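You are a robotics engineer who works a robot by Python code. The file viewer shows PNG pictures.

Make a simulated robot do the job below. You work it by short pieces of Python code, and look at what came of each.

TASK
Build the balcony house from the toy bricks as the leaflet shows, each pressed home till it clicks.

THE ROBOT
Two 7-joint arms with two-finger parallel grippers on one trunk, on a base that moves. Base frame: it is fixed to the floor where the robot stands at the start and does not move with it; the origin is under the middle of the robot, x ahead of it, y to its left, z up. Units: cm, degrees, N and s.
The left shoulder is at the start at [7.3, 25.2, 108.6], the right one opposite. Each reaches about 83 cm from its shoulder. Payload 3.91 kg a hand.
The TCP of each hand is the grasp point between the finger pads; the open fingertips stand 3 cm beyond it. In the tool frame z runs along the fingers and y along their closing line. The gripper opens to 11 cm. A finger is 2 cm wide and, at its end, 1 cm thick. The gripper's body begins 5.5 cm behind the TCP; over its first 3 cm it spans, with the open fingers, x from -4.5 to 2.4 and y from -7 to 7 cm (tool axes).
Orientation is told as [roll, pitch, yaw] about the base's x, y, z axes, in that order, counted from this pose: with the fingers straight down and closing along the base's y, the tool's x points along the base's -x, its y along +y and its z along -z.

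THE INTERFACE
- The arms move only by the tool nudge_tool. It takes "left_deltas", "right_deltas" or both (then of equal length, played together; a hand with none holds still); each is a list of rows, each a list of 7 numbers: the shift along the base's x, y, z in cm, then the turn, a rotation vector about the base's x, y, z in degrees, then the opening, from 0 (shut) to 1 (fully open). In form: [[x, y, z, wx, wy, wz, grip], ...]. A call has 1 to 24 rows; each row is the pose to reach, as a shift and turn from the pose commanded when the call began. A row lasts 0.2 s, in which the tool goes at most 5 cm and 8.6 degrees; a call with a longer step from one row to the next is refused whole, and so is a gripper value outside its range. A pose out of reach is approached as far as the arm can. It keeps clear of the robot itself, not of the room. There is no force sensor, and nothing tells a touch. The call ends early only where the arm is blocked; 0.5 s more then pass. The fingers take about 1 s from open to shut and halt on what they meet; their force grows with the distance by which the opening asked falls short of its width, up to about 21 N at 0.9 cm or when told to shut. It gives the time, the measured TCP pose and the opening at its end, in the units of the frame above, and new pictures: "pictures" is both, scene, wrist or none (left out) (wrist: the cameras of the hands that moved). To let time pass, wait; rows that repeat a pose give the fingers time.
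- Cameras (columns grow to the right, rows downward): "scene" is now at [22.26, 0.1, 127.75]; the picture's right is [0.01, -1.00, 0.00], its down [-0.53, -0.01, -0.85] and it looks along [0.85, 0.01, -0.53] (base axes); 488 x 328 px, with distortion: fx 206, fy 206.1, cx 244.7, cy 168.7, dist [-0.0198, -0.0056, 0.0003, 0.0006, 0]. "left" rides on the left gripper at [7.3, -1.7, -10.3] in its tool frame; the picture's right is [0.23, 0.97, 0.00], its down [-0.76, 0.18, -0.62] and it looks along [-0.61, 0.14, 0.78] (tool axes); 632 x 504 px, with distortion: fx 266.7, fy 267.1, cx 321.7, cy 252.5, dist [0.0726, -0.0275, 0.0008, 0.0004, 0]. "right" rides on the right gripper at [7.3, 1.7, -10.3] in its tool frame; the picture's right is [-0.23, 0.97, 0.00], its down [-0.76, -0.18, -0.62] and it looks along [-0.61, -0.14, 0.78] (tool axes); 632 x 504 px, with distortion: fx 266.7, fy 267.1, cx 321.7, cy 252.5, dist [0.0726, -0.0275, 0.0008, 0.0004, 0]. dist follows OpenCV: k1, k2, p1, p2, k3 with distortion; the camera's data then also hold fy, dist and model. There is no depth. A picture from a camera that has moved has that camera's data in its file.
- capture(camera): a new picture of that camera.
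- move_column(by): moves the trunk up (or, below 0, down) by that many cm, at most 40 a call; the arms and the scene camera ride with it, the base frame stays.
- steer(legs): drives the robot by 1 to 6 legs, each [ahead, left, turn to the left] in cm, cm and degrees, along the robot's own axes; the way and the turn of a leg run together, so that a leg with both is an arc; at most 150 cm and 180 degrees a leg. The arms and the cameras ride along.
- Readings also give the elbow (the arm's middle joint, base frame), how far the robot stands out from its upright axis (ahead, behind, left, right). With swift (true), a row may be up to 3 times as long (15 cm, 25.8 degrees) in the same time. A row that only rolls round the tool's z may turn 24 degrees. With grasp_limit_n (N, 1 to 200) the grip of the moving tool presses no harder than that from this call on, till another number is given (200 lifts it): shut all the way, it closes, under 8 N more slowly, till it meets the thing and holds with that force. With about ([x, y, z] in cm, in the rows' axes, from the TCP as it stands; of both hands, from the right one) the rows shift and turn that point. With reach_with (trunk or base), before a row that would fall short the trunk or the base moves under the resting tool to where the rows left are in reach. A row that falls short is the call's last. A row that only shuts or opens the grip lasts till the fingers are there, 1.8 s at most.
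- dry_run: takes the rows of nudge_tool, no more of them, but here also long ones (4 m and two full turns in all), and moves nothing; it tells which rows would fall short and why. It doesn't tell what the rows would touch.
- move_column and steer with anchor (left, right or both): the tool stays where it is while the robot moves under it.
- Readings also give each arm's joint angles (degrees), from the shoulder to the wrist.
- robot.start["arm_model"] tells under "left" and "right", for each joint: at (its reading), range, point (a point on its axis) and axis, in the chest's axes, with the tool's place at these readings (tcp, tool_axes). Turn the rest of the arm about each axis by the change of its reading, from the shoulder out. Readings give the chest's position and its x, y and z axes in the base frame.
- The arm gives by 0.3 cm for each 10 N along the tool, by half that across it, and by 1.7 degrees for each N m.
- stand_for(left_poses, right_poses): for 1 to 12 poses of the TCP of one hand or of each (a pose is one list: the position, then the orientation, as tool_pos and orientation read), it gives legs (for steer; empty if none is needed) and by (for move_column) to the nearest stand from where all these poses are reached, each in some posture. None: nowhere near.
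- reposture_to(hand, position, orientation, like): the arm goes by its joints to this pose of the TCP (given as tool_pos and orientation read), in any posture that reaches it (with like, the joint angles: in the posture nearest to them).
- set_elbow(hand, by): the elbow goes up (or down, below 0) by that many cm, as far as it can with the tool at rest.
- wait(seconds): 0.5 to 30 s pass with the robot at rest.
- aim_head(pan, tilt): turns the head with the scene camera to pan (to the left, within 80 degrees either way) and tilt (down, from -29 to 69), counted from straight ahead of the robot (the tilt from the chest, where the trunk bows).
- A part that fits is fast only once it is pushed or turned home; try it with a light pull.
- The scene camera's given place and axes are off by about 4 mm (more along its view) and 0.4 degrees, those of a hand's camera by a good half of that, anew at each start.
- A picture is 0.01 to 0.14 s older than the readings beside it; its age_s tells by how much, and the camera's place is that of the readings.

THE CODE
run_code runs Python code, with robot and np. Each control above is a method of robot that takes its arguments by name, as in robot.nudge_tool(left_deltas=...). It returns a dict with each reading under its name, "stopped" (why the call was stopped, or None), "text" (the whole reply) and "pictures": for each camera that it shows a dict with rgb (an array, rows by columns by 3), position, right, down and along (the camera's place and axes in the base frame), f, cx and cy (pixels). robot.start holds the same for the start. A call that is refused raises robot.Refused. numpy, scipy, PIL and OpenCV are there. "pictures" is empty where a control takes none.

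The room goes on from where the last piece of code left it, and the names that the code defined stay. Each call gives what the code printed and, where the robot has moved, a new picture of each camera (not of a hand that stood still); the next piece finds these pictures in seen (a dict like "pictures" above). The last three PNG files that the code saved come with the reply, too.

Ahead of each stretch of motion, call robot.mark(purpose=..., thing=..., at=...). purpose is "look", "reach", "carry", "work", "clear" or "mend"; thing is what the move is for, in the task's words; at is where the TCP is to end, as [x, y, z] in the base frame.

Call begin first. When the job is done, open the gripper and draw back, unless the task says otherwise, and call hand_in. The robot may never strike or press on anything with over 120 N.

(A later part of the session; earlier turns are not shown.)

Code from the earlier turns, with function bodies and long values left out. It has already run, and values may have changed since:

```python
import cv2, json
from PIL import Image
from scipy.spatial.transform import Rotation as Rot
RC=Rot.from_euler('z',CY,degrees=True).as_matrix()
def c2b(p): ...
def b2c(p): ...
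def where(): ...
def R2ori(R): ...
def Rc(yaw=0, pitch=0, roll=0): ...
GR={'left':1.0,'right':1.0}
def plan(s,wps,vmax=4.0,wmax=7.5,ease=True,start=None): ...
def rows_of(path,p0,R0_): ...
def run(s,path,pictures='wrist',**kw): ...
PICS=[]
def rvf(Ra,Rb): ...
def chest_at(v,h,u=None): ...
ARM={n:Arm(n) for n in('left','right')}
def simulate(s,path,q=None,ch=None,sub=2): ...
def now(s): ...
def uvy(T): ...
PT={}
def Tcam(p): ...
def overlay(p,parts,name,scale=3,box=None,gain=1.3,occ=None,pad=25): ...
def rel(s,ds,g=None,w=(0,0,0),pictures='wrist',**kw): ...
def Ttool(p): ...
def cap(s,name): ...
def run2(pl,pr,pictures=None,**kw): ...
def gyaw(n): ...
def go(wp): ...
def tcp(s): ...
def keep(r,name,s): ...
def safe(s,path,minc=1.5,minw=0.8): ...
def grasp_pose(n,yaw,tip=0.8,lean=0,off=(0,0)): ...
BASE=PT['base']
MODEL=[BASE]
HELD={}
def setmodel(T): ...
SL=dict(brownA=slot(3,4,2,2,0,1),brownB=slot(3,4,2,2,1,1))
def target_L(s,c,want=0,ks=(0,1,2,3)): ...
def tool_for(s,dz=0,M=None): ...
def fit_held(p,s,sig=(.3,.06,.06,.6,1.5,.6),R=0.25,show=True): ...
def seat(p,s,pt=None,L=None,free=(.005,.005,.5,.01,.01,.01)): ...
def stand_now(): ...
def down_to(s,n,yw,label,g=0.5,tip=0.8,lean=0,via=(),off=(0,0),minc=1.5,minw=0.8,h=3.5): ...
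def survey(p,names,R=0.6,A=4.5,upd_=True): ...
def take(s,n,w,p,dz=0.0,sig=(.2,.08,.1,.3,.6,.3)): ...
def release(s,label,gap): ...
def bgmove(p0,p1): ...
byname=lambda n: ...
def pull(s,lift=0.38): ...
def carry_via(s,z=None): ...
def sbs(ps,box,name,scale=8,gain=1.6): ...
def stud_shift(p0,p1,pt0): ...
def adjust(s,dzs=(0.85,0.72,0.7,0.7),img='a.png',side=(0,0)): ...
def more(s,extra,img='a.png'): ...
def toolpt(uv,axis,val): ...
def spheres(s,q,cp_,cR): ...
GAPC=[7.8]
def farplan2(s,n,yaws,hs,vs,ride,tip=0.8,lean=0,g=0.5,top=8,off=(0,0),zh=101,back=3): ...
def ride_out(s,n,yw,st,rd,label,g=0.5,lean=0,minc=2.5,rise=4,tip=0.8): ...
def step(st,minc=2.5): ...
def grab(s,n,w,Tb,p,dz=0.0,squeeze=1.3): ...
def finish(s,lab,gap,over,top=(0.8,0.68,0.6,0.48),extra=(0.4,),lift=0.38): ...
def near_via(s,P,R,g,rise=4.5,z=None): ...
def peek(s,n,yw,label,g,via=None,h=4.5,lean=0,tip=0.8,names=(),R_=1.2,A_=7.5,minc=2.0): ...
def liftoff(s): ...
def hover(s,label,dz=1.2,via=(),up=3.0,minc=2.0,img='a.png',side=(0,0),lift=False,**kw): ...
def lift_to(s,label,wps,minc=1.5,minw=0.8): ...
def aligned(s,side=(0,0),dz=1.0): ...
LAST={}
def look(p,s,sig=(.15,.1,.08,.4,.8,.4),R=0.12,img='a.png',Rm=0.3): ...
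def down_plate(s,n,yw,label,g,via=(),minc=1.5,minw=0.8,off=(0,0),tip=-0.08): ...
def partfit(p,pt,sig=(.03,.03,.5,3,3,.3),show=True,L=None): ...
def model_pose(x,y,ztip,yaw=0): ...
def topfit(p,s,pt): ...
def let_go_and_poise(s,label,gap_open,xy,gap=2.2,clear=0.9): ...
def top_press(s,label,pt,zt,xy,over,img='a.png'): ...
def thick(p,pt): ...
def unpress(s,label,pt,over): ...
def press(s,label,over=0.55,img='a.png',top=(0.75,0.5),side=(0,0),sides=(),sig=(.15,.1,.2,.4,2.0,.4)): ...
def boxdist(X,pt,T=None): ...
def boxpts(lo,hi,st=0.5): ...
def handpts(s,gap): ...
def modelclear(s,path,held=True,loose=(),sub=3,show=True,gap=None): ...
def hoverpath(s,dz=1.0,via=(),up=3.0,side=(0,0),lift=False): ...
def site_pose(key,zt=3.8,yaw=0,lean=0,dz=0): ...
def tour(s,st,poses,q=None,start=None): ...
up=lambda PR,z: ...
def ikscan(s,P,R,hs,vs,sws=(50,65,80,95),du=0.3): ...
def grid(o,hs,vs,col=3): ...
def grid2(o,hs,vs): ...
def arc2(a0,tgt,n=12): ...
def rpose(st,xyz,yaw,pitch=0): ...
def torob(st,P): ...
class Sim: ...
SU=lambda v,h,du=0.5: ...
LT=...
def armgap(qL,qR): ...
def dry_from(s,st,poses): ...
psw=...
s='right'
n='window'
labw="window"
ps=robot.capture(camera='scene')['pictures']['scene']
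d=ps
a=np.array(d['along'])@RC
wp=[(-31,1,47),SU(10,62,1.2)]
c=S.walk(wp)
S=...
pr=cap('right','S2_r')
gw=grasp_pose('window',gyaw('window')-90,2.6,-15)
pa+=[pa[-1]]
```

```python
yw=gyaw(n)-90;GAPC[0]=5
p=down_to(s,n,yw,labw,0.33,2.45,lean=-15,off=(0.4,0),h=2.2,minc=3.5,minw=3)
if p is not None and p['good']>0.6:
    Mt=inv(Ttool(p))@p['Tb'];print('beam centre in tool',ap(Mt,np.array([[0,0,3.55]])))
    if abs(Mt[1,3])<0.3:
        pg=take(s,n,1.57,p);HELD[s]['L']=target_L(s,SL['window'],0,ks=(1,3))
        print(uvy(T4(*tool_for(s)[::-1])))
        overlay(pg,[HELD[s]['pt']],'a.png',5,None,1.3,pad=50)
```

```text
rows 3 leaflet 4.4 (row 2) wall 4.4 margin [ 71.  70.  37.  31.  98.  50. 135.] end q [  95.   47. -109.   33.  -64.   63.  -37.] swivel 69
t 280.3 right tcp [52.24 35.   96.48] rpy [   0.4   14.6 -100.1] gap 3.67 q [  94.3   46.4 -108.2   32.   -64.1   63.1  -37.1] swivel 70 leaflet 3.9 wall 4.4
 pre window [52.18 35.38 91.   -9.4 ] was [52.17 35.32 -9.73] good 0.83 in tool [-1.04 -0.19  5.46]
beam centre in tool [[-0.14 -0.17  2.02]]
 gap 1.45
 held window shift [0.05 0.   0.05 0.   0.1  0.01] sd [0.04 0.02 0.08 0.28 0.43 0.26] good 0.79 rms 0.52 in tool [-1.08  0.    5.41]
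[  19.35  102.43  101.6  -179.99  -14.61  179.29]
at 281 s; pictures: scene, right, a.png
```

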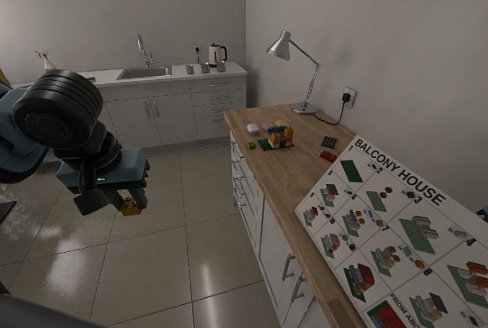

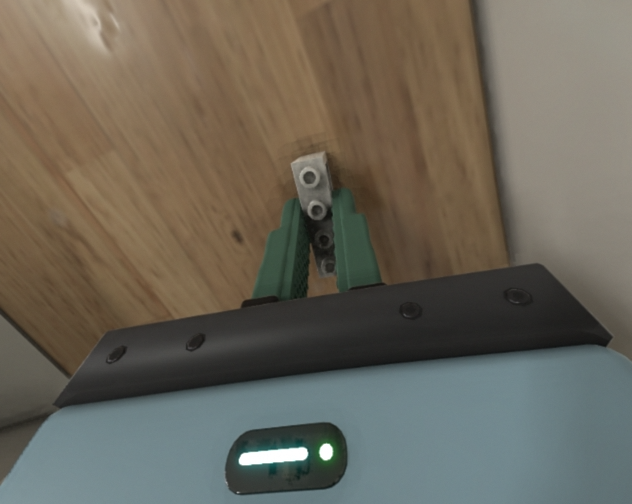

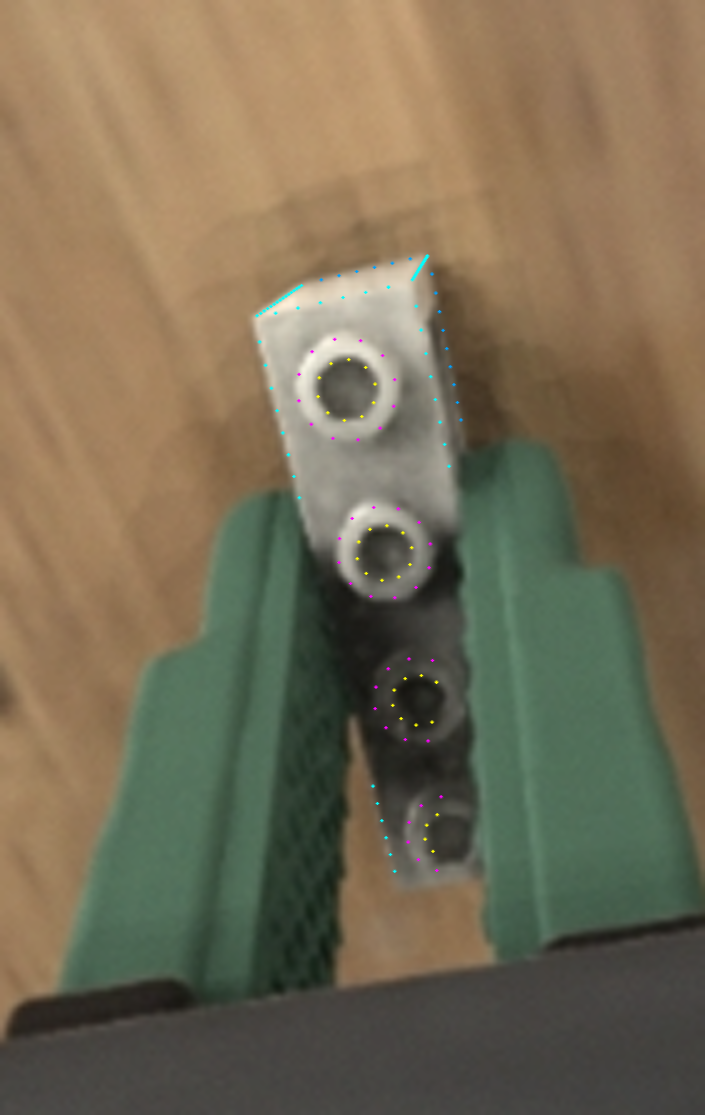

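```python
def tilt(R,az,ang):
    """lean the fingers by ang towards counter direction az"""
    d=RC@np.array([np.cos(np.radians(az)),np.sin(np.radians(az)),0]);return Rot.from_rotvec(np.radians(ang)*np.cross([0,0,-1.],d)).as_matrix()@R
p0,R0_=tcp(s);stn=stand_now();GAPC[0]=3
for xyz,ry,tl in(((30,-46,120),-75,12),((30,-46,122),-90,15),((32,-46,118),-90,10)):
    S=Sim();P,R=rpose(stn,xyz,ry,0);R=tilt(R,stn[2]+35,tl)
    ps_=[(p0+[0,0,5],R0_),(c2b([43,18,111]),Rc(-70,-10)),(P,R)]
    print(xyz,b2c(P));S.move('right',ps_)
    S.walk([(-29,18,15),(-27,75,10),(-21.5,95,10)])
    g=site_pose('yelR1',3.8,0,15);S.move('left',[up(g,5),g],'yel')
    g=tool_for('right');S.move('right',[up(g,8),g],'win')
```

```text
(30, -46, 120) [ 29.18  14.48 120.  ]
           right rows 16 clear 5.6 (row 0, end 8.4) wall 4.0 margin 12(j6) swivel 109 [ 136.   95. -100.  121.  -77.  103.  -76.]
           walk left clear 14.8 wall 50.9 vmin 16 | right clear 1.4 wall 26.1 vmin -45 | legs 6.1
yel        left rows 12 clear 10.7 (row 10, end 10.8) wall 44.3 margin 9(j4) swivel 88 [ 96.  11. -97. 111.  70. -84.  91.]
win        right rows 17 clear 1.3 (row 0, end 9.8) wall 31.8 margin 13(j6) swivel 77 [ 103.   10. -105.   83.  -70.   79. -100.]
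(30, -46, 122) [ 29.18  14.48 122.  ]
           right rows 14 clear 5.6 (row 0, end 8.4) wall 4.0 margin 11(j6) swivel 111 [138.  95. -98. 120. -75. 104. -61.]
           walk left clear 14.8 wall 50.9 vmin 16 | right clear 2.7 wall 26.0 vmin -45 | legs 6.1
yel        left rows 12 clear 10.7 (row 10, end 10.8) wall 44.3 margin 9(j4) swivel 88 [ 96.  11. -97. 111.  70. -84.  91.]
win        right rows 18 clear 2.6 (row 0, end 9.6) wall 31.8 margin 13(j6) swivel 77 [ 102.   10. -104.   83.  -70.   79. -100.]
(32, -46, 118) [ 30.12  16.24 118.  ]
           right rows 14 clear 5.6 (row 0, end 8.4) wall 4.0 margin 15(j6) swivel 104 [ 134.   92. -103.  119.  -79.  100.  -62.]
           walk left clear 14.8 wall 50.9 vmin 16 | right clear -0.5 wall 25.2 vmin -45 | legs 6.1
yel        left rows 12 clear 10.7 (row 10, end 10.8) wall 44.3 margin 9(j4) swivel 88 [ 96.  11. -97. 111.  70. -84.  91.]
win        right rows 18 clear -0.1 (row 0, end 9.5) wall 31.8 margin 16(j6) swivel 78 [ 102.   10. -104.   83.  -71.   80. -100.]
at 281 s; pictures: none, as the robot has not moved
```

```python
def heldclear(s,q,sts):
    pt=HELD[s]['pt'];X=ap(HELD[s]['M'],boxpts([-pt['nx']*.8,-pt['ny']*.8,0],[pt['nx']*.8,pt['ny']*.8,hgt(pt)],1.0));o=[]
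    for st_ in sts:
        P,R=ARM[s].fk(q[None],*chest_at(st_[1],st_[2],st_[0]))[:2];o.append(LT.query(ap(T4(R[0],P[0]),X))[0].min())
    return min(o)
legs=[(-29,18,12),(-27,70,6),(-21.5,96,7)]
sts=np.vstack([arc2(a,b) for a,b in zip([stn]+legs[:-1],legs)])
for xyz,ry,tl in(((27,-42,126),-90,20),((27,-44,127),-100,22),((28,-40,128),-100,25),((26,-46,126),-110,20)):
    S=Sim();P,R=rpose(stn,xyz,ry,0);R=tilt(R,stn[2]+35,tl)
    ps_=[(p0+[0,0,5],R0_),(c2b([42,16,113]),Rc(-75,-8)),(P,R)]
    print(xyz,b2c(P));S.move('right',ps_);print('  held',heldclear('right',S.q['right'],sts))
    S.walk(legs)
    g=site_pose('yelR1',3.8,0,15);S.move('left',[up(g,5),g],'yel')
    g=tool_for('right');S.move('right',[(c2b([10,80,118]),g[1]),up(g,6),g],'win')
```

```text
(27, -42, 126) [ 24.24  13.72 126.  ]
           right rows 15 clear 5.7 (row 0, end 7.4) wall 4.0 margin 10(j6) swivel 118 [145.  96. -94. 126. -67. 105. -52.]
  held 3.340594817032211
           walk left clear 13.7 wall 49.4 vmin 16 | right clear 7.4 wall 28.9 vmin -46 | legs 6.1
yel        left rows 12 clear 9.2 (row 10, end 9.3) wall 44.2 margin 9(j4) swivel 88 [ 96.  12. -97. 112.  70. -85.  94.]
win        right rows 21 clear 9.4 (row 1, end 11.5) wall 31.8 margin 10(j6) swivel 72 [ 105.    7. -109.   82.  -66.   76. -104.]
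(27, -44, 127) [ 26.    12.78 127.  ]
           right rows 14 clear 5.7 (row 0, end 9.1) wall 4.0 margin 8(j6) swivel 121 [145.  97. -93. 123. -67. 107. -46.]
  held 5.326643991405165
           walk left clear 13.7 wall 49.4 vmin 16 | right clear 9.1 wall 28.2 vmin -46 | legs 6.1
yel        left rows 12 clear 9.2 (row 10, end 9.3) wall 44.2 margin 9(j4) swivel 88 [ 96.  12. -97. 112.  70. -85.  94.]
win        right rows 23 clear 9.6 (row 3, end 11.5) wall 31.8 margin 8(j6) swivel 72 [ 105.    7. -109.   82.  -66.   77. -104.]
(28, -40, 128) [ 22.95  15.54 128.  ]
           right rows 15 clear 5.7 (row 0, end 7.4) wall 4.0 margin 14(j6) swivel 119 [146.  93. -93. 126. -65. 101. -39.]
  held 4.649042721978453
           walk left clear 13.7 wall 49.4 vmin 16 | right clear 7.4 wall 28.5 vmin -46 | legs 6.1
yel        left rows 12 clear 9.2 (row 10, end 9.3) wall 44.2 margin 9(j4) swivel 88 [ 96.  12. -97. 112.  70. -85.  94.]
win        right rows 23 clear 10.4 (row 2, end 11.5) wall 31.8 margin 13(j6) swivel 72 [ 105.    7. -109.   82.  -66.   77. -104.]
(26, -46, 126) [ 27.3   10.95 126.  ]
           right rows 14 clear 5.7 (row 0, end 10.2) wall 4.0 margin 5(j6) swivel 123 [145. 100. -92. 122. -68. 110. -39.]
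  held 6.7184841611258
           walk left clear 13.7 wall 49.4 vmin 16 | right clear 9.7 wall 27.3 vmin -46 | legs 6.1
yel        left rows 12 clear 9.2 (row 10, end 9.3) wall 44.2 margin 9(j4) swivel 88 [ 96.  12. -97. 112.  70. -85.  94.]
win        right rows 24 clear 9.2 (row 4, end 11.3) wall 31.8 margin 5(j6) swivel 72 [ 105.    7. -108.   82.  -66.   77. -104.]
at 281 s; pictures: none, as the robot has not moved
```

```python
P,R=rpose(stn,(27.5,-44.5,128),-90,0);R=tilt(R,stn[2]+35,24)
p=lift_to(s,labw,[(p0+[0,0,5],R0_,None),(c2b([42,16,113]),Rc(-75,-8),None),(P,R,None)],minc=3.5,minw=3)
if p is not None:
    S=Sim();c=S.walk(legs);hc=heldclear('right',S.q['right'],sts);print('held',hc)
    if c[0]>5 and hc>4.5:
        robot.mark(purpose="carry",thing="fourth yellow 2x2 brick and window",at=list(map(float,tool_for('left')[0])))
        r=go(legs);print(r['stopped']);where()
```

```text
rows 17 leaflet 3.9 (row 0) wall 4.2 margin [ 24.  49.  34.  24.  80.   8. 114.] end q [146.  97. -90. 120. -66. 107. -58.] swivel 124
t 285.2 right tcp [ 26.58  13.05 128.02] rpy [ 19.9  13.7 -25.4] gap 1.45 q [139.9  97.  -84.  120.2 -65.5 106.8 -57.7] swivel 123 leaflet 10.1 wall 27.6
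 held window shift [-0.04  0.03  0.09  0.01  0.04 -0.04] sd [0.04 0.02 0.09 0.27 0.52 0.25] good 0.67 rms 0.52 in tool [-1.04  0.03  5.32]
           walk left clear 13.9 wall 49.5 vmin 16 | right clear 11.3 wall 27.8 vmin -46 | legs 6.1
held 7.596502934883612
t 295.0 stand [-20.34  95.79] 5.9
None
t 295.0 base uv [-20.34  95.79] hd 5.9 out [36.3, 28.0, 61.4, 65.0] trunk [-50.2, 1.2]
  left tcp [  9.16 128.04 116.73] ori [0.1, -12.1, 4.2] gap 3.1 elbow [ -9.77 152.14 128.47] q [110.1, 67.6, -78.2, 135.8, 95.7, -101.6, 88.1]
  right tcp [ 11.17  54.22 128.14] ori [19.9, 13.8, -103.2] gap 1.45 elbow [-13.9   37.64 124.4 ] q [139.9, 97.1, -84.0, 120.2, -65.5, 106.8, -57.8]
at 295 s; pictures: scene, right, left
```

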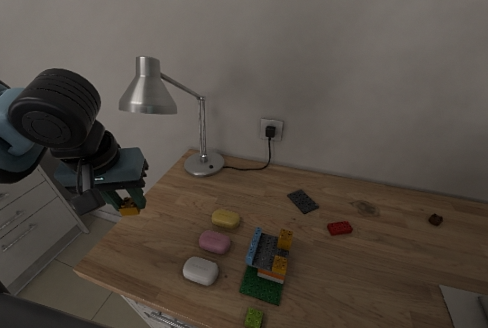

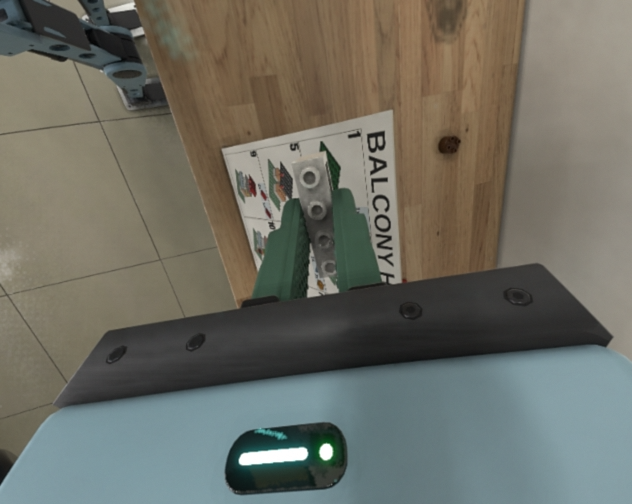

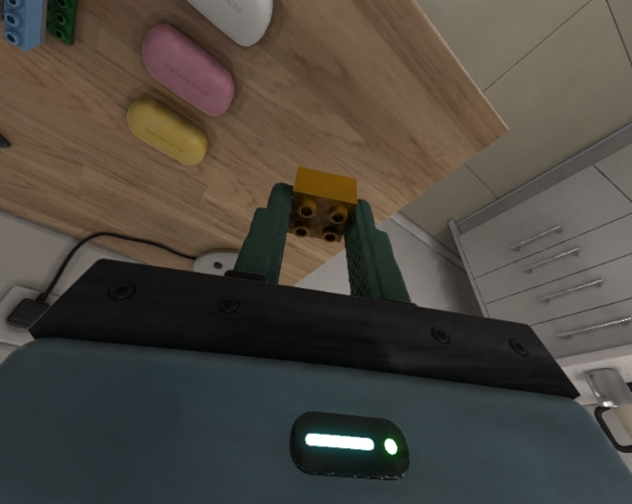

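```python
def press(s,label,over=0.55,img='a.png',top=(0.75,0.5),side=(0,0),sides=(),sig=(.15,.1,.2,.4,2.0,.4)):
    h=HELD[s];h['M']=h['Mn'];sv=BASE['T'][:3,:3]@np.array([side[0],side[1],0])
    robot.mark(purpose="work",thing=label,at=list(map(float,tool_for(s)[0])))
    dzs=list(top)+list(np.arange(0.25,-over+0.1,-0.27))+[-over,-over];f=list(sides)+[0]*40
    z=tool_for(s)[1][:,2];d=(np.eye(3)+np.outer(z,z))@[0,0,-1.];cv=np.r_[d[:2]/-d[2],0]
    path=[(tool_for(s,dz)[0]+sv*f[k]+cv*max(0,0.1-dz),tool_for(s,dz)[1],GR[s]) for k,dz in enumerate(dzs)]
    r=run(s,path);p=keep(r,'prs_'+h['name'],s);now(s)
    e=look(p,s,sig=sig,Rm=0.4,img=img);i=seat(p,s);print(' seat z %.3f good %.2f'%(i['x'][2],i['good']))
    h['cmd']=-over;h['slip']=h['M'][2,3]-h['Mn'][2,3];h['p']=p;h['e']=e;h['seat']=i['x'][2];h['cv']=cv*(0.1+over)
    return abs(i['x'][2])<0.09 and i['good']>0.45 and np.abs(e[:2]).max()<0.15
def _pull(s,lift=0.33):
    h=HELD[s];p0=h['p'];up_=-h['cmd']-max(0,h['slip']);c=-h.get('cv',np.zeros(3))
    r=rel(s,[c*0.8+[0,0,up_*0.8],c+[0,0,up_+lift*0.8],c+[0,0,up_+lift]]);p=keep(r,'pul_'+h['name'],s)
    Tc=Tcam(p);setmodel(Tc@inv(Tcam(p0))@BASE['T']);T0=BASE['T'].copy()
    h['M']=h['Mn'];fit_held(p,s,sig=(.15,.1,.15,.4,2.5,.4),R=0.12,show=False)
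    i=refine(p,Tc,Ttool(p),MODEL,MODEL+[h['pt']],None,(1,1,1,2,2,2),frame=T0,rngs=(4,3,2,1.2),pxs=2.5)
    j=seat(p,s);print(' pull: hand rose %.2f, model shift in camera'%(Ttool(p)[2,3]-Ttool(p0)[2,3]),i['x'],'good %.2f; seat z %.3f good %.2f'%(i['good'],j['x'][2],j['good']))
    h['lift']=lift
    return abs(j['x'][2])<0.09 and i['good']>0.5 and j['good']>0.45
s='left';lab="fourth yellow 2x2 brick";GAPC[0]=6
p0,R0_=tcp(s);P,R=tool_for(s,1.2);via=[(np.r_[(p0+(P-p0)*0.7)[:2],109.5],R,None)]
o=modelclear(s,hoverpath(s,1.2,via,2.5))
if o[:,2].min()>0.5 and o[:,0].min()>0.8: p=hover(s,lab,1.2,via,2.5);print(aligned(s,dz=1.2))
```

```text
model clearance fingers [22.7 19.5 16.4 13.4 10.8  8.8  7.4  6.   4.4  3.8  2.6  1.7  1.4  1.3  1.3] 
  body 9.4 held [23.1 19.9 16.6 13.5 10.6  8.3  6.8  5.4  3.9  3.3  2.1  1.2  0.9  0.8  0.8]
rows 15 leaflet 7.3 (row 8) wall 44.0 margin [60. 37. 53.  7. 69. 15. 76.] end q [ 97.  14. -94. 116.  70. -89.  96.] swivel 90
t 298.0 left tcp [ 15.32  98.57 102.9 ] rpy [  0.1 -15.2  -0.6] gap 3.1 q [ 96.1  13.7 -92.8 115.5  69.7 -89.9  95.7] swivel 91 leaflet 7.5 wall 43.8
 held yelD shift [-0.02 -0.    0.03  0.01  0.06 -0.01] sd [0.04 0.02 0.08 0.29 0.51 0.27] good 0.91 rms 0.32 in tool [0.41 0.01 3.7 ]
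 model [ 17.42 101.7   90.93   0.01  -0.06 179.34] n 1401 good 0.89 rms 0.39
 err [-0.08 -0.07  1.26 -0.06 -0.13  0.06]
True
at 298 s; pictures: scene, left, a.png
```

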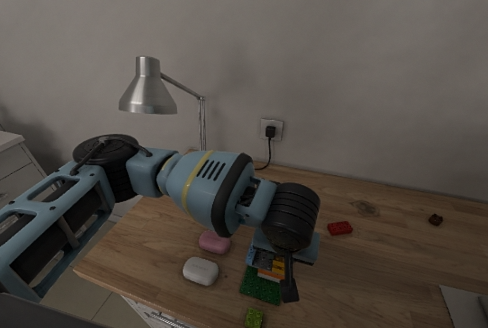

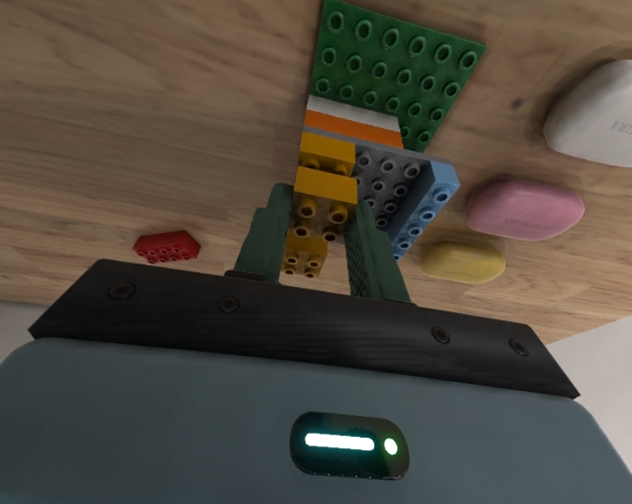

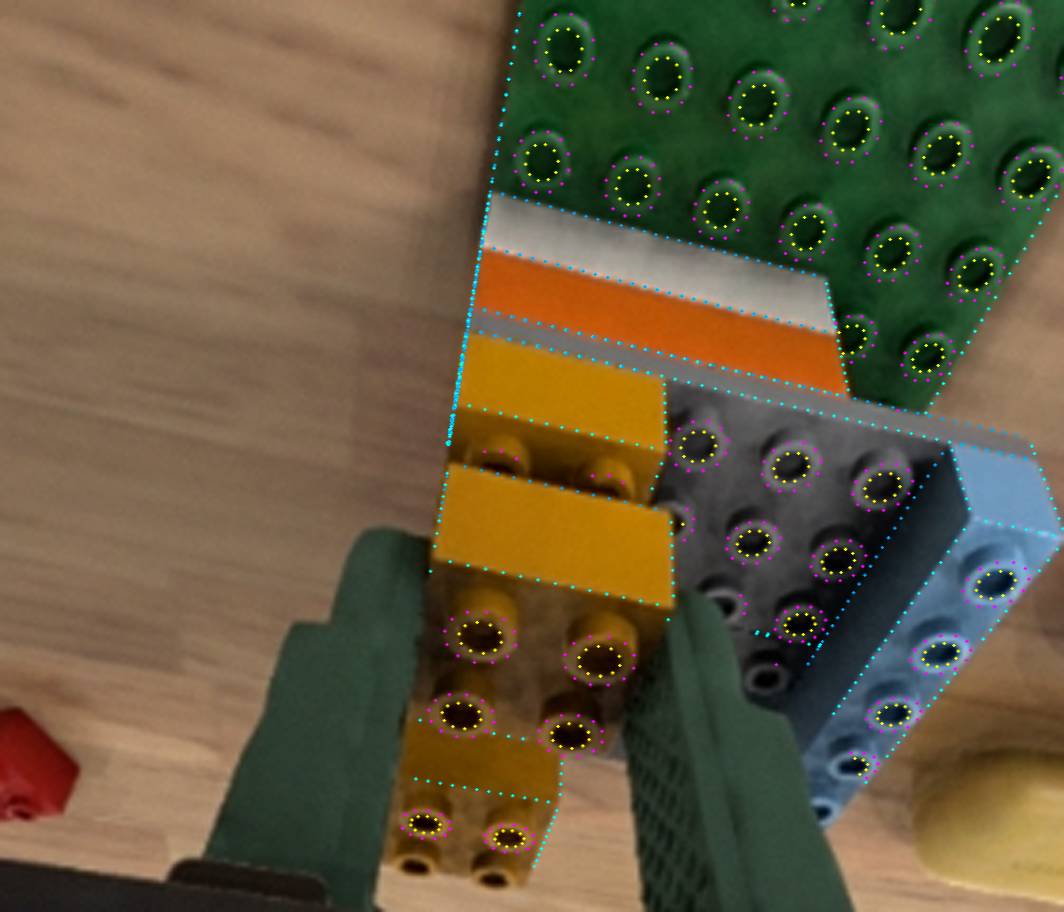

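```python
ok=finish(s,lab,5.5,0.7,top=(0.85,0.62,0.48))
```

```text
t 300.0 left tcp [ 15.22  98.45 102.01] rpy [ -0.14 -15.84  -0.68] gap 3.1 q [ 95.5  13.5 -94.2 115.3  68.  -88.7  96.2] swivel 91 leaflet 7.8 wall 44.0
 held yelD shift [-0.   -0.01  0.02  0.04  0.07 -0.04] sd [0.04 0.02 0.08 0.38 0.8  0.34] good 0.93 rms 0.31 in tool [0.41 0.01 3.69]
 model [ 17.46 101.7   90.96   0.02  -0.05 179.49] n 1362 good 0.89 rms 0.37
 err [ 0.01  0.08  0.35  0.09  0.43 -0.22]
 seat z 0.317 good 0.51
 slip 0.02
t 300.8 left tcp [ 15.21  98.44 101.85] rpy [ -0.17 -16.03  -0.56] gap 3.11 q [ 95.2  13.5 -94.4 115.3  67.5 -88.5  96.4] swivel 91 leaflet 7.8 wall 44.0
 held yelD shift [ 0.05 -0.    0.25  0.01  0.46  0.01] sd [0.05 0.02 0.08 0.37 0.83 0.34] good 0.93 rms 0.33 in tool [0.37 0.   3.43]
 model [ 17.43 101.72  91.06   0.01  -0.04 179.49] n 1354 good 0.88 rms 0.36
 err [ 0.01  0.11  0.35  0.13  0.14 -0.1 ]
 seat z 0.341 good 0.38 slip 0.27 force ~39 N
NOT FINISHED
at 301 s; pictures: scene, left, a.png
```

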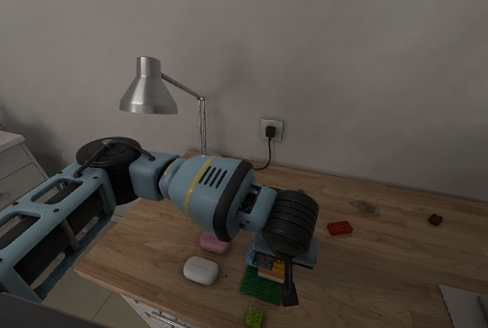

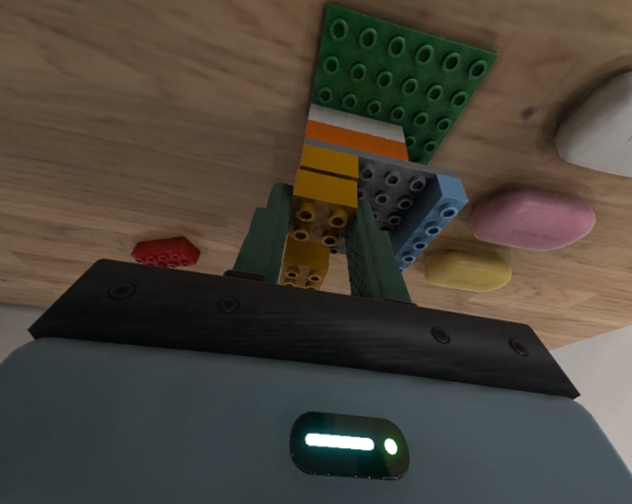

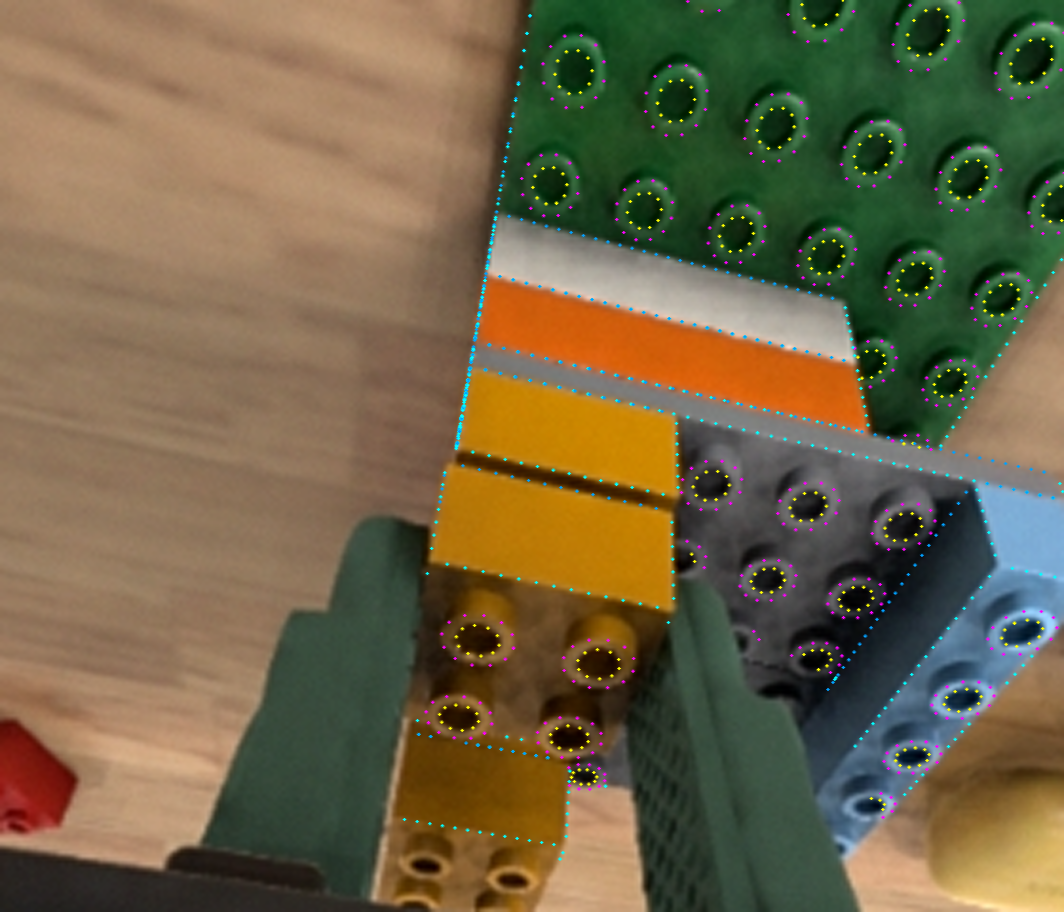

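```python
h=HELD[s];robot.mark(purpose="mend",thing=lab,at=list(map(float,tool_for(s,0.6,h['Mn'])[0])))
c=-h['cv'];lat=BASE['T'][:3,:3]@[0,-0.10,0];upz=0.35-h['cmd']-h['slip']
r=rel(s,[c*0.7+[0,0,upz*0.7],c+[0,0,upz+0.2],c+lat+[0,0,upz+0.3],c+lat+[0,0,upz+0.3]]);p=keep(r,'adj_yelD',s);now(s)
h['M']=h['Mn'];e=look(p,s,sig=(.15,.1,.2,.4,1.5,.4))
```

```text
t 301.7 left tcp [ 15.22  98.6  102.14] rpy [ -0.09 -15.39  -0.63] gap 3.08 q [ 95.5  13.7 -93.9 115.6  68.5 -89.   96.2] swivel 91 leaflet 7.6 wall 44.0
 held yelD shift [ 0.01 -0.    0.01  0.03  0.14  0.02] sd [0.05 0.02 0.08 0.37 0.76 0.34] good 0.91 rms 0.31 in tool [0.37 0.   3.42]
 model [ 17.44 101.75  91.04   0.02  -0.07 179.3 ] n 1333 good 0.89 rms 0.39
 err [ 0.04 -0.01  0.66  0.02 -0.61  0.06]
at 302 s; pictures: scene, left, a.png
```

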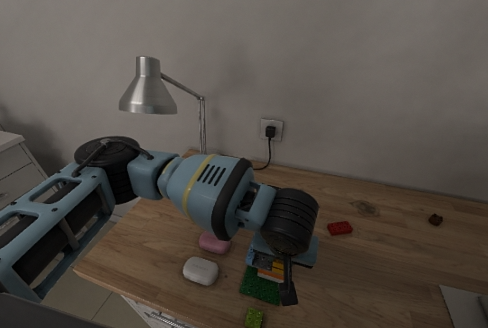

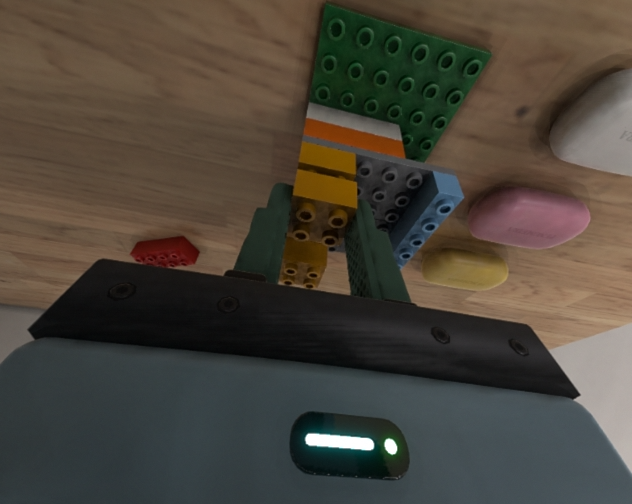

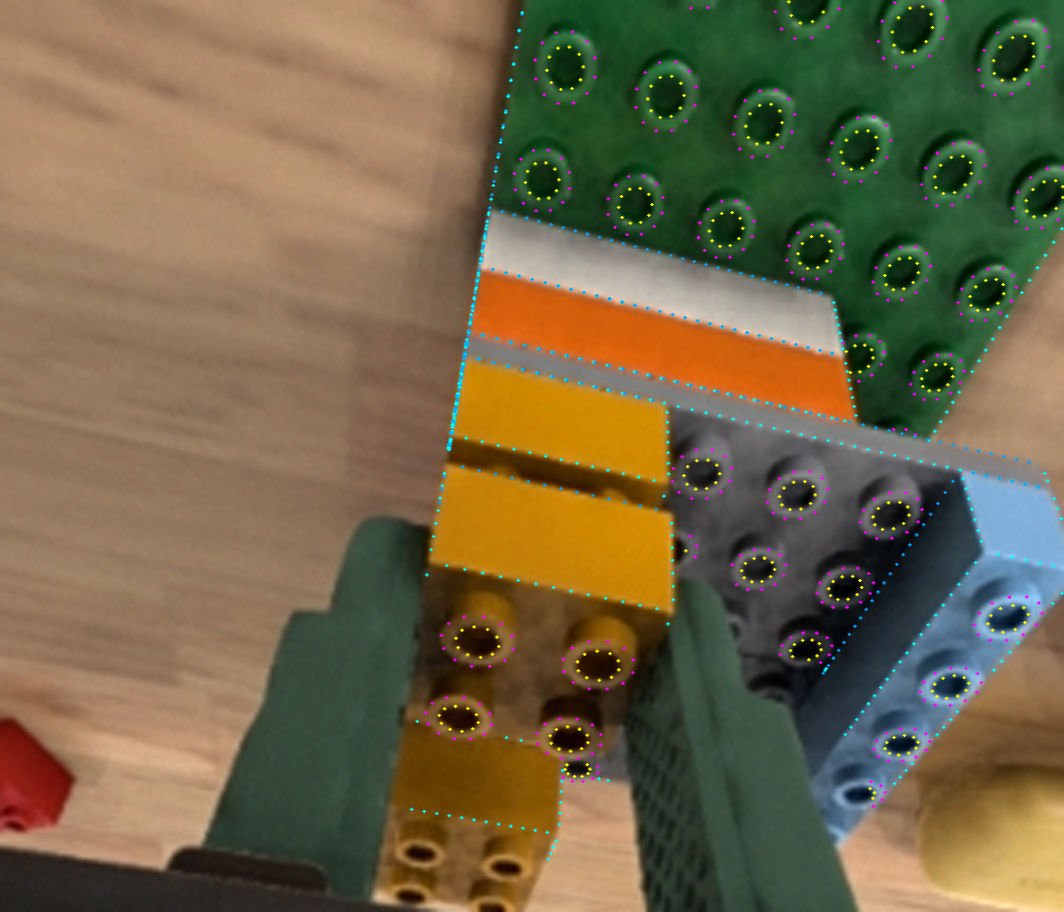

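```python
ok=finish(s,lab,5.5,0.7,top=(0.56,0.48,0.4),extra=())
```

```text
t 303.6 left tcp [ 15.18  98.52 101.29] rpy [ -0.13 -16.19  -0.68] gap 3.08 q [ 94.6  13.6 -94.7 115.4  66.6 -88.5  96.5] swivel 91 leaflet 7.9 wall 44.1
 held yelD shift [-0.01 -0.    0.02  0.02  0.19  0.02] sd [0.06 0.02 0.08 0.37 0.91 0.35] good 0.85 rms 0.32 in tool [0.38 0.   3.4 ]
 model [ 17.34 101.68  90.92   0.03  -0.05 179.4 ] n 1308 good 0.89 rms 0.37
 err [-0.05 -0.   -0.04  0.03 -0.03 -0.06]
 seat z 0.002 good 0.86
 slip 0.02
 pull: hand rose 0.52, model shift in camera [-0.    0.01 -0.02  0.2  -0.25 -0.03] good 0.87; seat z -0.040 good 0.86
 background says the hand rose 0.42
t 305.3 left tcp [ 15.16  98.55 101.34] rpy [  0.  -15.8  -0.6] gap 5.49 q [ 94.6  13.6 -94.4 115.6  67.  -88.9  96.4] swivel 91 leaflet 7.8 wall 44.1
at 305 s; pictures: scene, left, a.png
```

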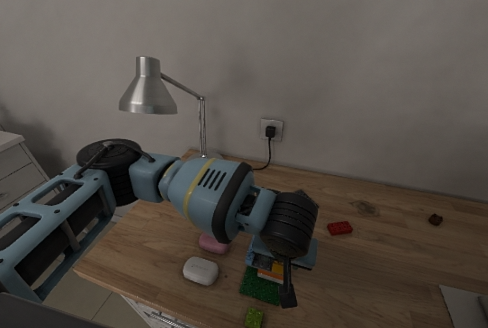

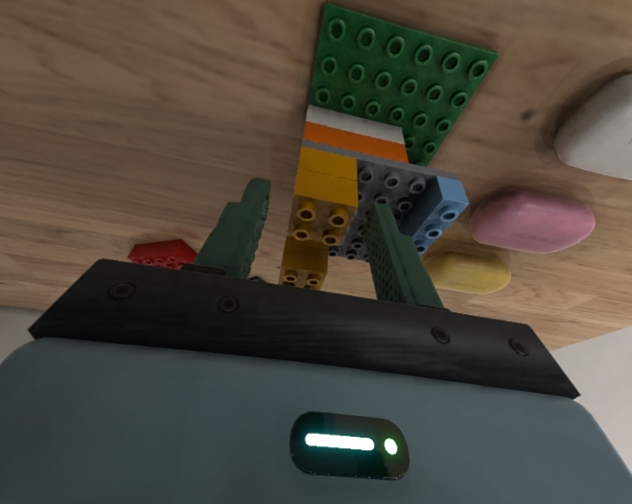

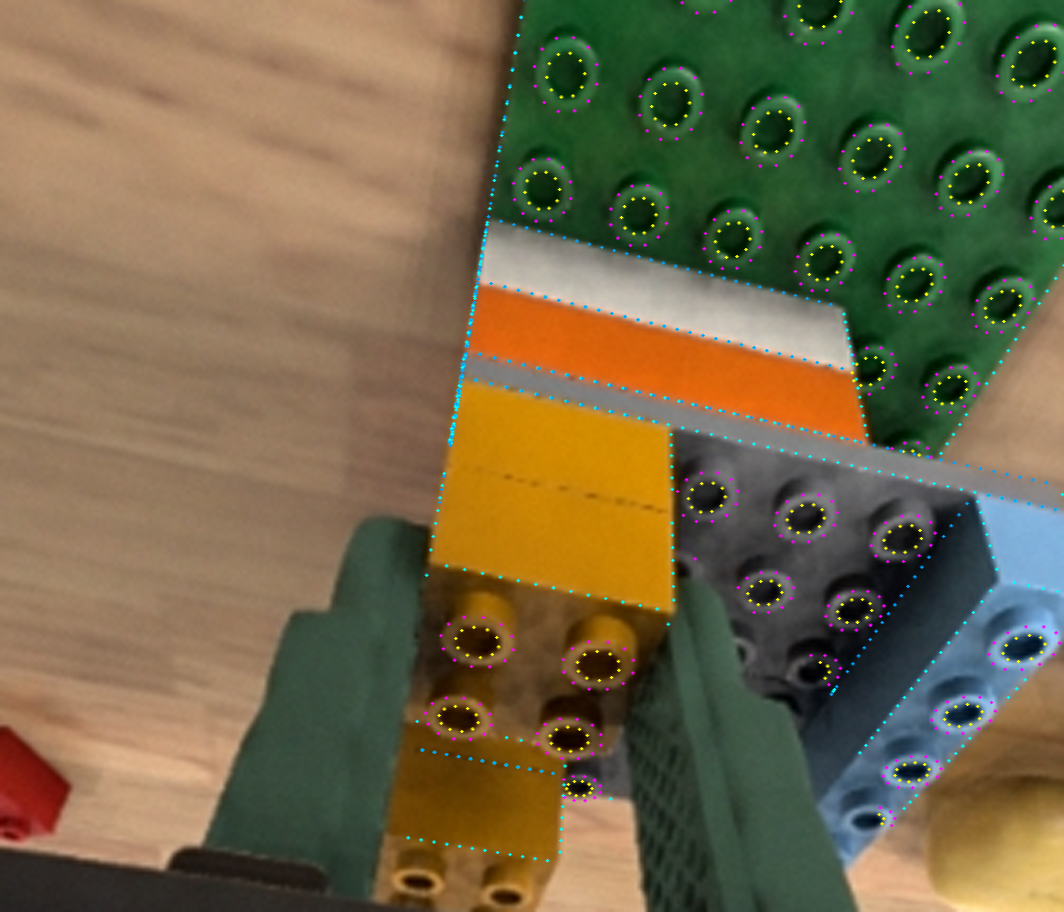

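```python
stn=stand_now();pL,RL=tcp('left');rd=rpose(stn,(33,29,117),20,12)
pl=plan('left',[(pL+[0,0,4.5]+RC@[-0.8,0,0],RL,None),(rd[0],rd[1],0.5)])
ol=modelclear('left',pl)
s='right';HELD[s]['Mn']=HELD[s]['M']
P,R=tool_for(s,1.2);via=[(c2b([12,78,119]),cv2.Rodrigues(rvf(tcp(s)[1],R)*0.75)[0]@tcp(s)[1],None),(c2b([18.5,98,111]),R,None)]
prr=hoverpath(s,1.2,via,4.5)
o=modelclear(s,prr)
qL=simulate('left',pl+[pl[-1]]*(len(prr)-len(pl)));qR=simulate(s,prr);print('arm gap',armgap(qL,qR))
GAPC[0]=5;print(safe('left',pl,4),safe(s,prr,4))
```

```text
model clearance fingers [ 1.1  1.8  4.9  7.7  9.8 12.2 14.3 16.  18.2 20.8 23. ] 
  body 6.9 held 
 model clearance fingers [46.7 44.1 41.4 38.6 35.7 32.8 29.8 26.9 23.9 20.5 17.1 14.  11.3  9.2  7.4  4.9  3.9  2.8  1.7  0.8  0.7  0.7  0.6  0.6] 
  body 6.7 held [43.7 41.2 38.5 35.9 33.2 30.4 27.7 25.  22.3 18.9 15.5 12.3  9.3  6.9  5.   2.6  2.1  1.6  1.6  1.5  1.2  0.9  0.8  0.8]
arm gap 15.184691431984266
rows 11 leaflet 7.4 (row 1) wall 44.4 margin [63. 37. 55.  8. 68. 12. 65.] end q [ 107.   67.  -75.  135.   95. -103.   88.] swivel 98
rows 24 leaflet 8.8 (row 2) wall 32.0 margin [31. 30. 45. 16. 94.  9. 72.] end q [ 104.    7. -102.   84.  -70.   81. -100.] swivel 78
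NOT RUN: right hand would fall short: row 15, 16, 17, 18, 19, 20, 21, 22, 23, 24 (row 15: the arm would meet the other arm; short by 1.8 cm and 2.0 degrees; the last pose is in reach with the trunk moved by -10.0 cm; with reach_with the robot looks for a place from which the rows are in reach)
True False
at 305 s; pictures: scene
```

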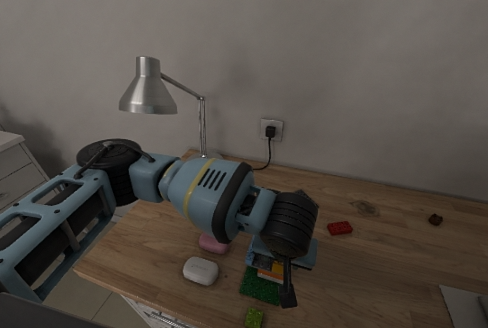

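```python
prr=hoverpath(s,2.3,via,3.5);plx=pl+[pl[-1]]*(len(prr)-len(pl));print(len(prr))
t=robot.dry_run(left_deltas=rows_of(plx,*tcp('left')),right_deltas=rows_of(prr,*tcp('right')))['text'];print(t)
if 'every row' in t and 'fall short' not in t:
    robot.mark(purpose="carry",thing=labw,at=list(map(float,tool_for(s)[0])))
    r=run2(plx,prr,pictures='wrist');print(r['stopped']);now('left');now(s);p=keep(r,'hov_window',s)
    e=look(p,s,sig=(.1,.1,.3,.4,1.0,.4),R=0.25,Rm=0.6)
```

```text
23
every row is in reach
None
t 310.0 left tcp [  9.47 128.15 117.  ] rpy [  0.  -12.3  25.9] gap 5.49 q [ 110.9   67.4  -78.9  135.4   95.6 -101.4   87.9] swivel 96 leaflet 12.1 wall 47.4
t 310.0 right tcp [ 19.03 102.46 103.83] rpy [-0.2 14.5 -0.8] gap 1.45 q [ 104.8    7.9 -101.    85.1  -69.9   82.4  -99.2] swivel 79 leaflet 9.7 wall 32.1
 held window shift [-0.02 -0.01  0.05 -0.04  0.    0.02] sd [0.04 0.02 0.09 0.33 0.53 0.31] good 0.70 rms 0.48 in tool [-1.02  0.02  5.27]
 model [ 17.18 101.89  91.04  -0.01  -0.01 179.58] n 1119 good 0.81 rms 0.42
 err [ 0.15  0.12  2.31  0.25  0.07 -0.33]
at 310 s; pictures: scene, right, left, a.png
```

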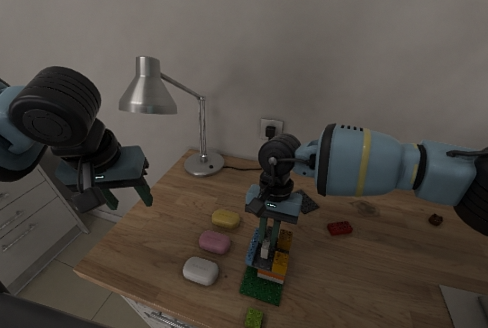

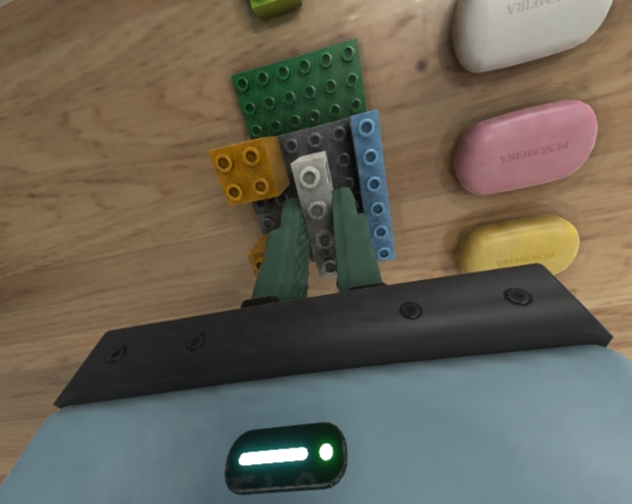

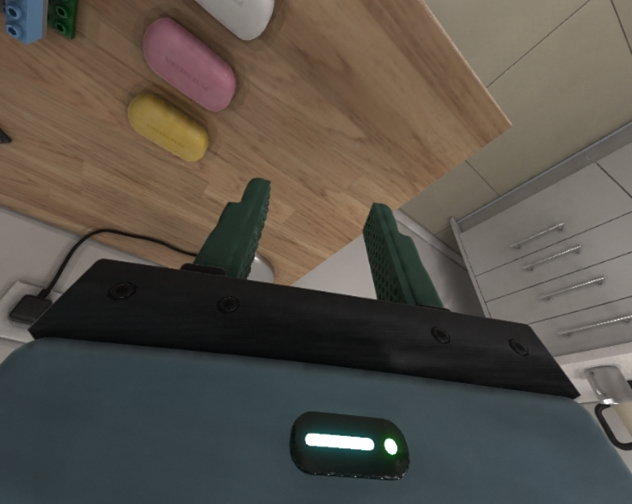

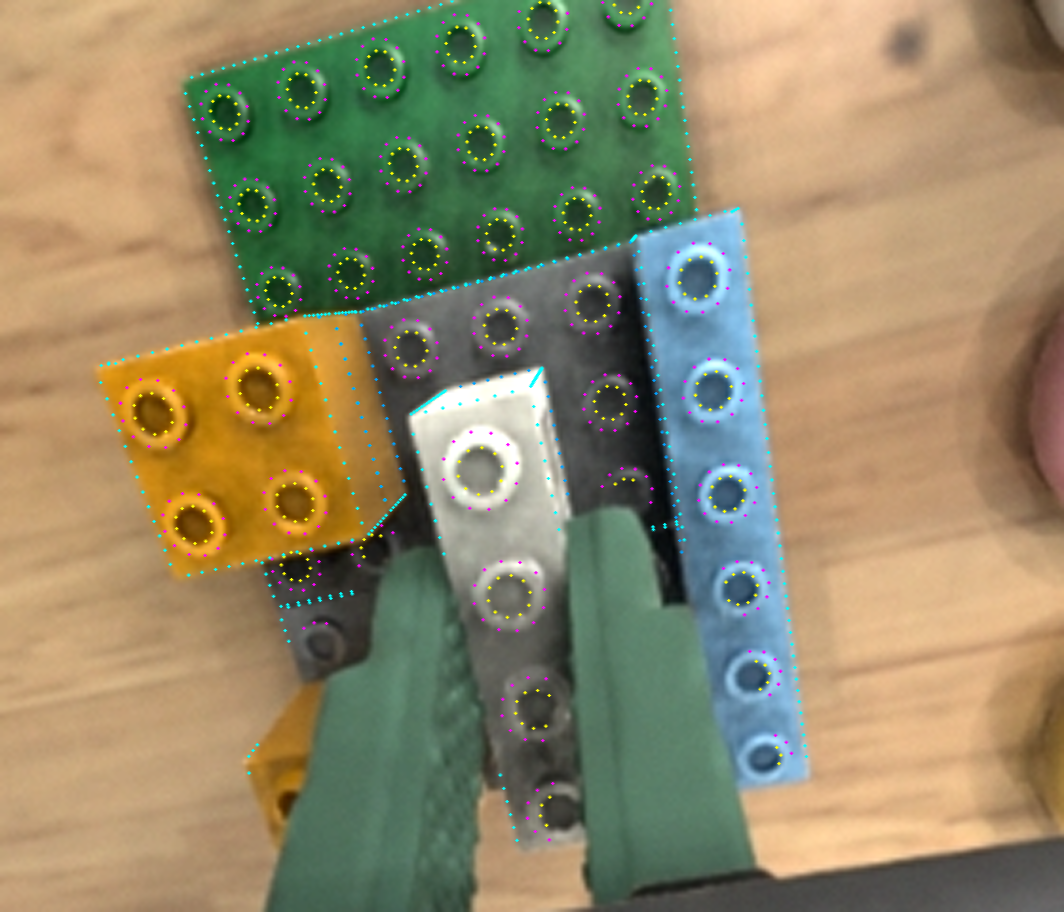

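```python
e=adjust(s,dzs=(1.9,1.3,0.9,0.72,0.7,0.7));print(LAST)
```

```text
t 311.3 right tcp [ 19.2  102.55 102.17] rpy [ 0.22 14.72 -0.18] gap 1.45 q [ 104.1    7.4 -102.7   84.4  -70.1   80.4 -100.6] swivel 78 leaflet 9.6 wall 31.9
 held window shift [-0.01  0.01  0.01 -0.06 -0.06 -0.03] sd [0.03 0.02 0.06 0.34 0.47 0.33] good 0.71 rms 0.49 in tool [-1.02  0.03  5.26]
 model [ 17.31 101.78  91.04   0.    -0.03 179.65] n 1140 good 0.78 rms 0.43
 err [ 0.07 -0.03  0.66 -0.12 -0.06  0.1 ]
{'held': 0.7103448275862069, 'model': 0.7771929824561403}
at 311 s; pictures: scene, right, a.png
```

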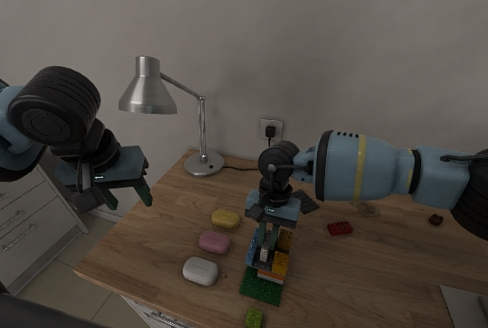

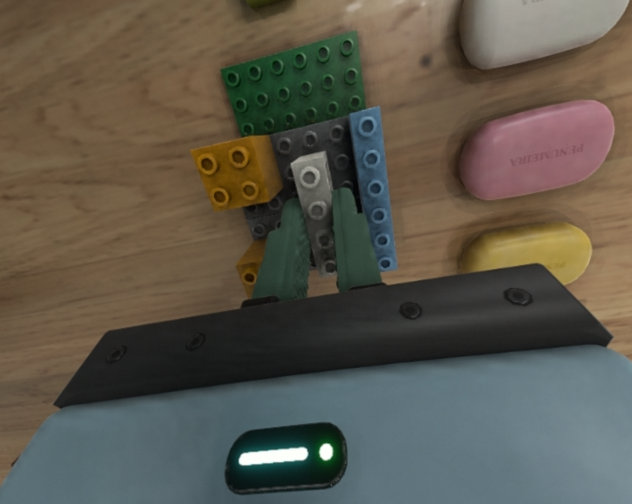

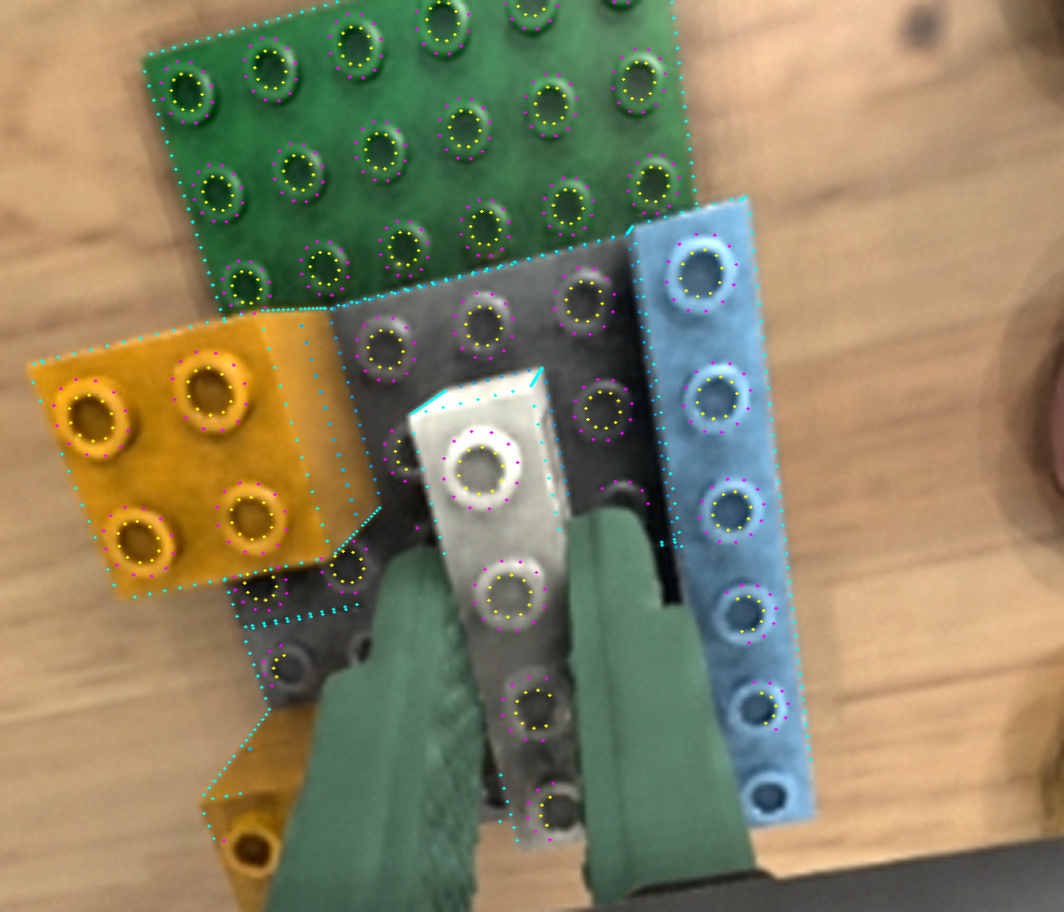

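```python
ok=press(s,labw,over=0.65,top=(0.6,0.52,0.42));h=HELD[s];print(ok,h['slip'],h['seat'])
```

```text
t 313.0 right tcp [ 19.15 102.59 101.54] rpy [ 0.35 14.49 -0.2 ] gap 1.45 q [ 103.4    7.3 -103.    84.1  -70.8   79.9 -100.8] swivel 78 leaflet 9.5 wall 31.8
 held window shift [-0.02  0.    0.04 -0.06 -0.19 -0.04] sd [0.04 0.02 0.09 0.34 0.58 0.33] good 0.74 rms 0.47 in tool [-1.01  0.03  5.22]
 model [ 17.2  101.85  91.05  -0.01  -0.01 179.7 ] n 1154 good 0.80 rms 0.43
 err [-0.01 -0.01  0.06 -0.17  0.34 -0.03]
 seat z 0.036 good 0.73
True 0.04241878574896418 0.03607441096222606
at 313 s; pictures: scene, right, a.png
```

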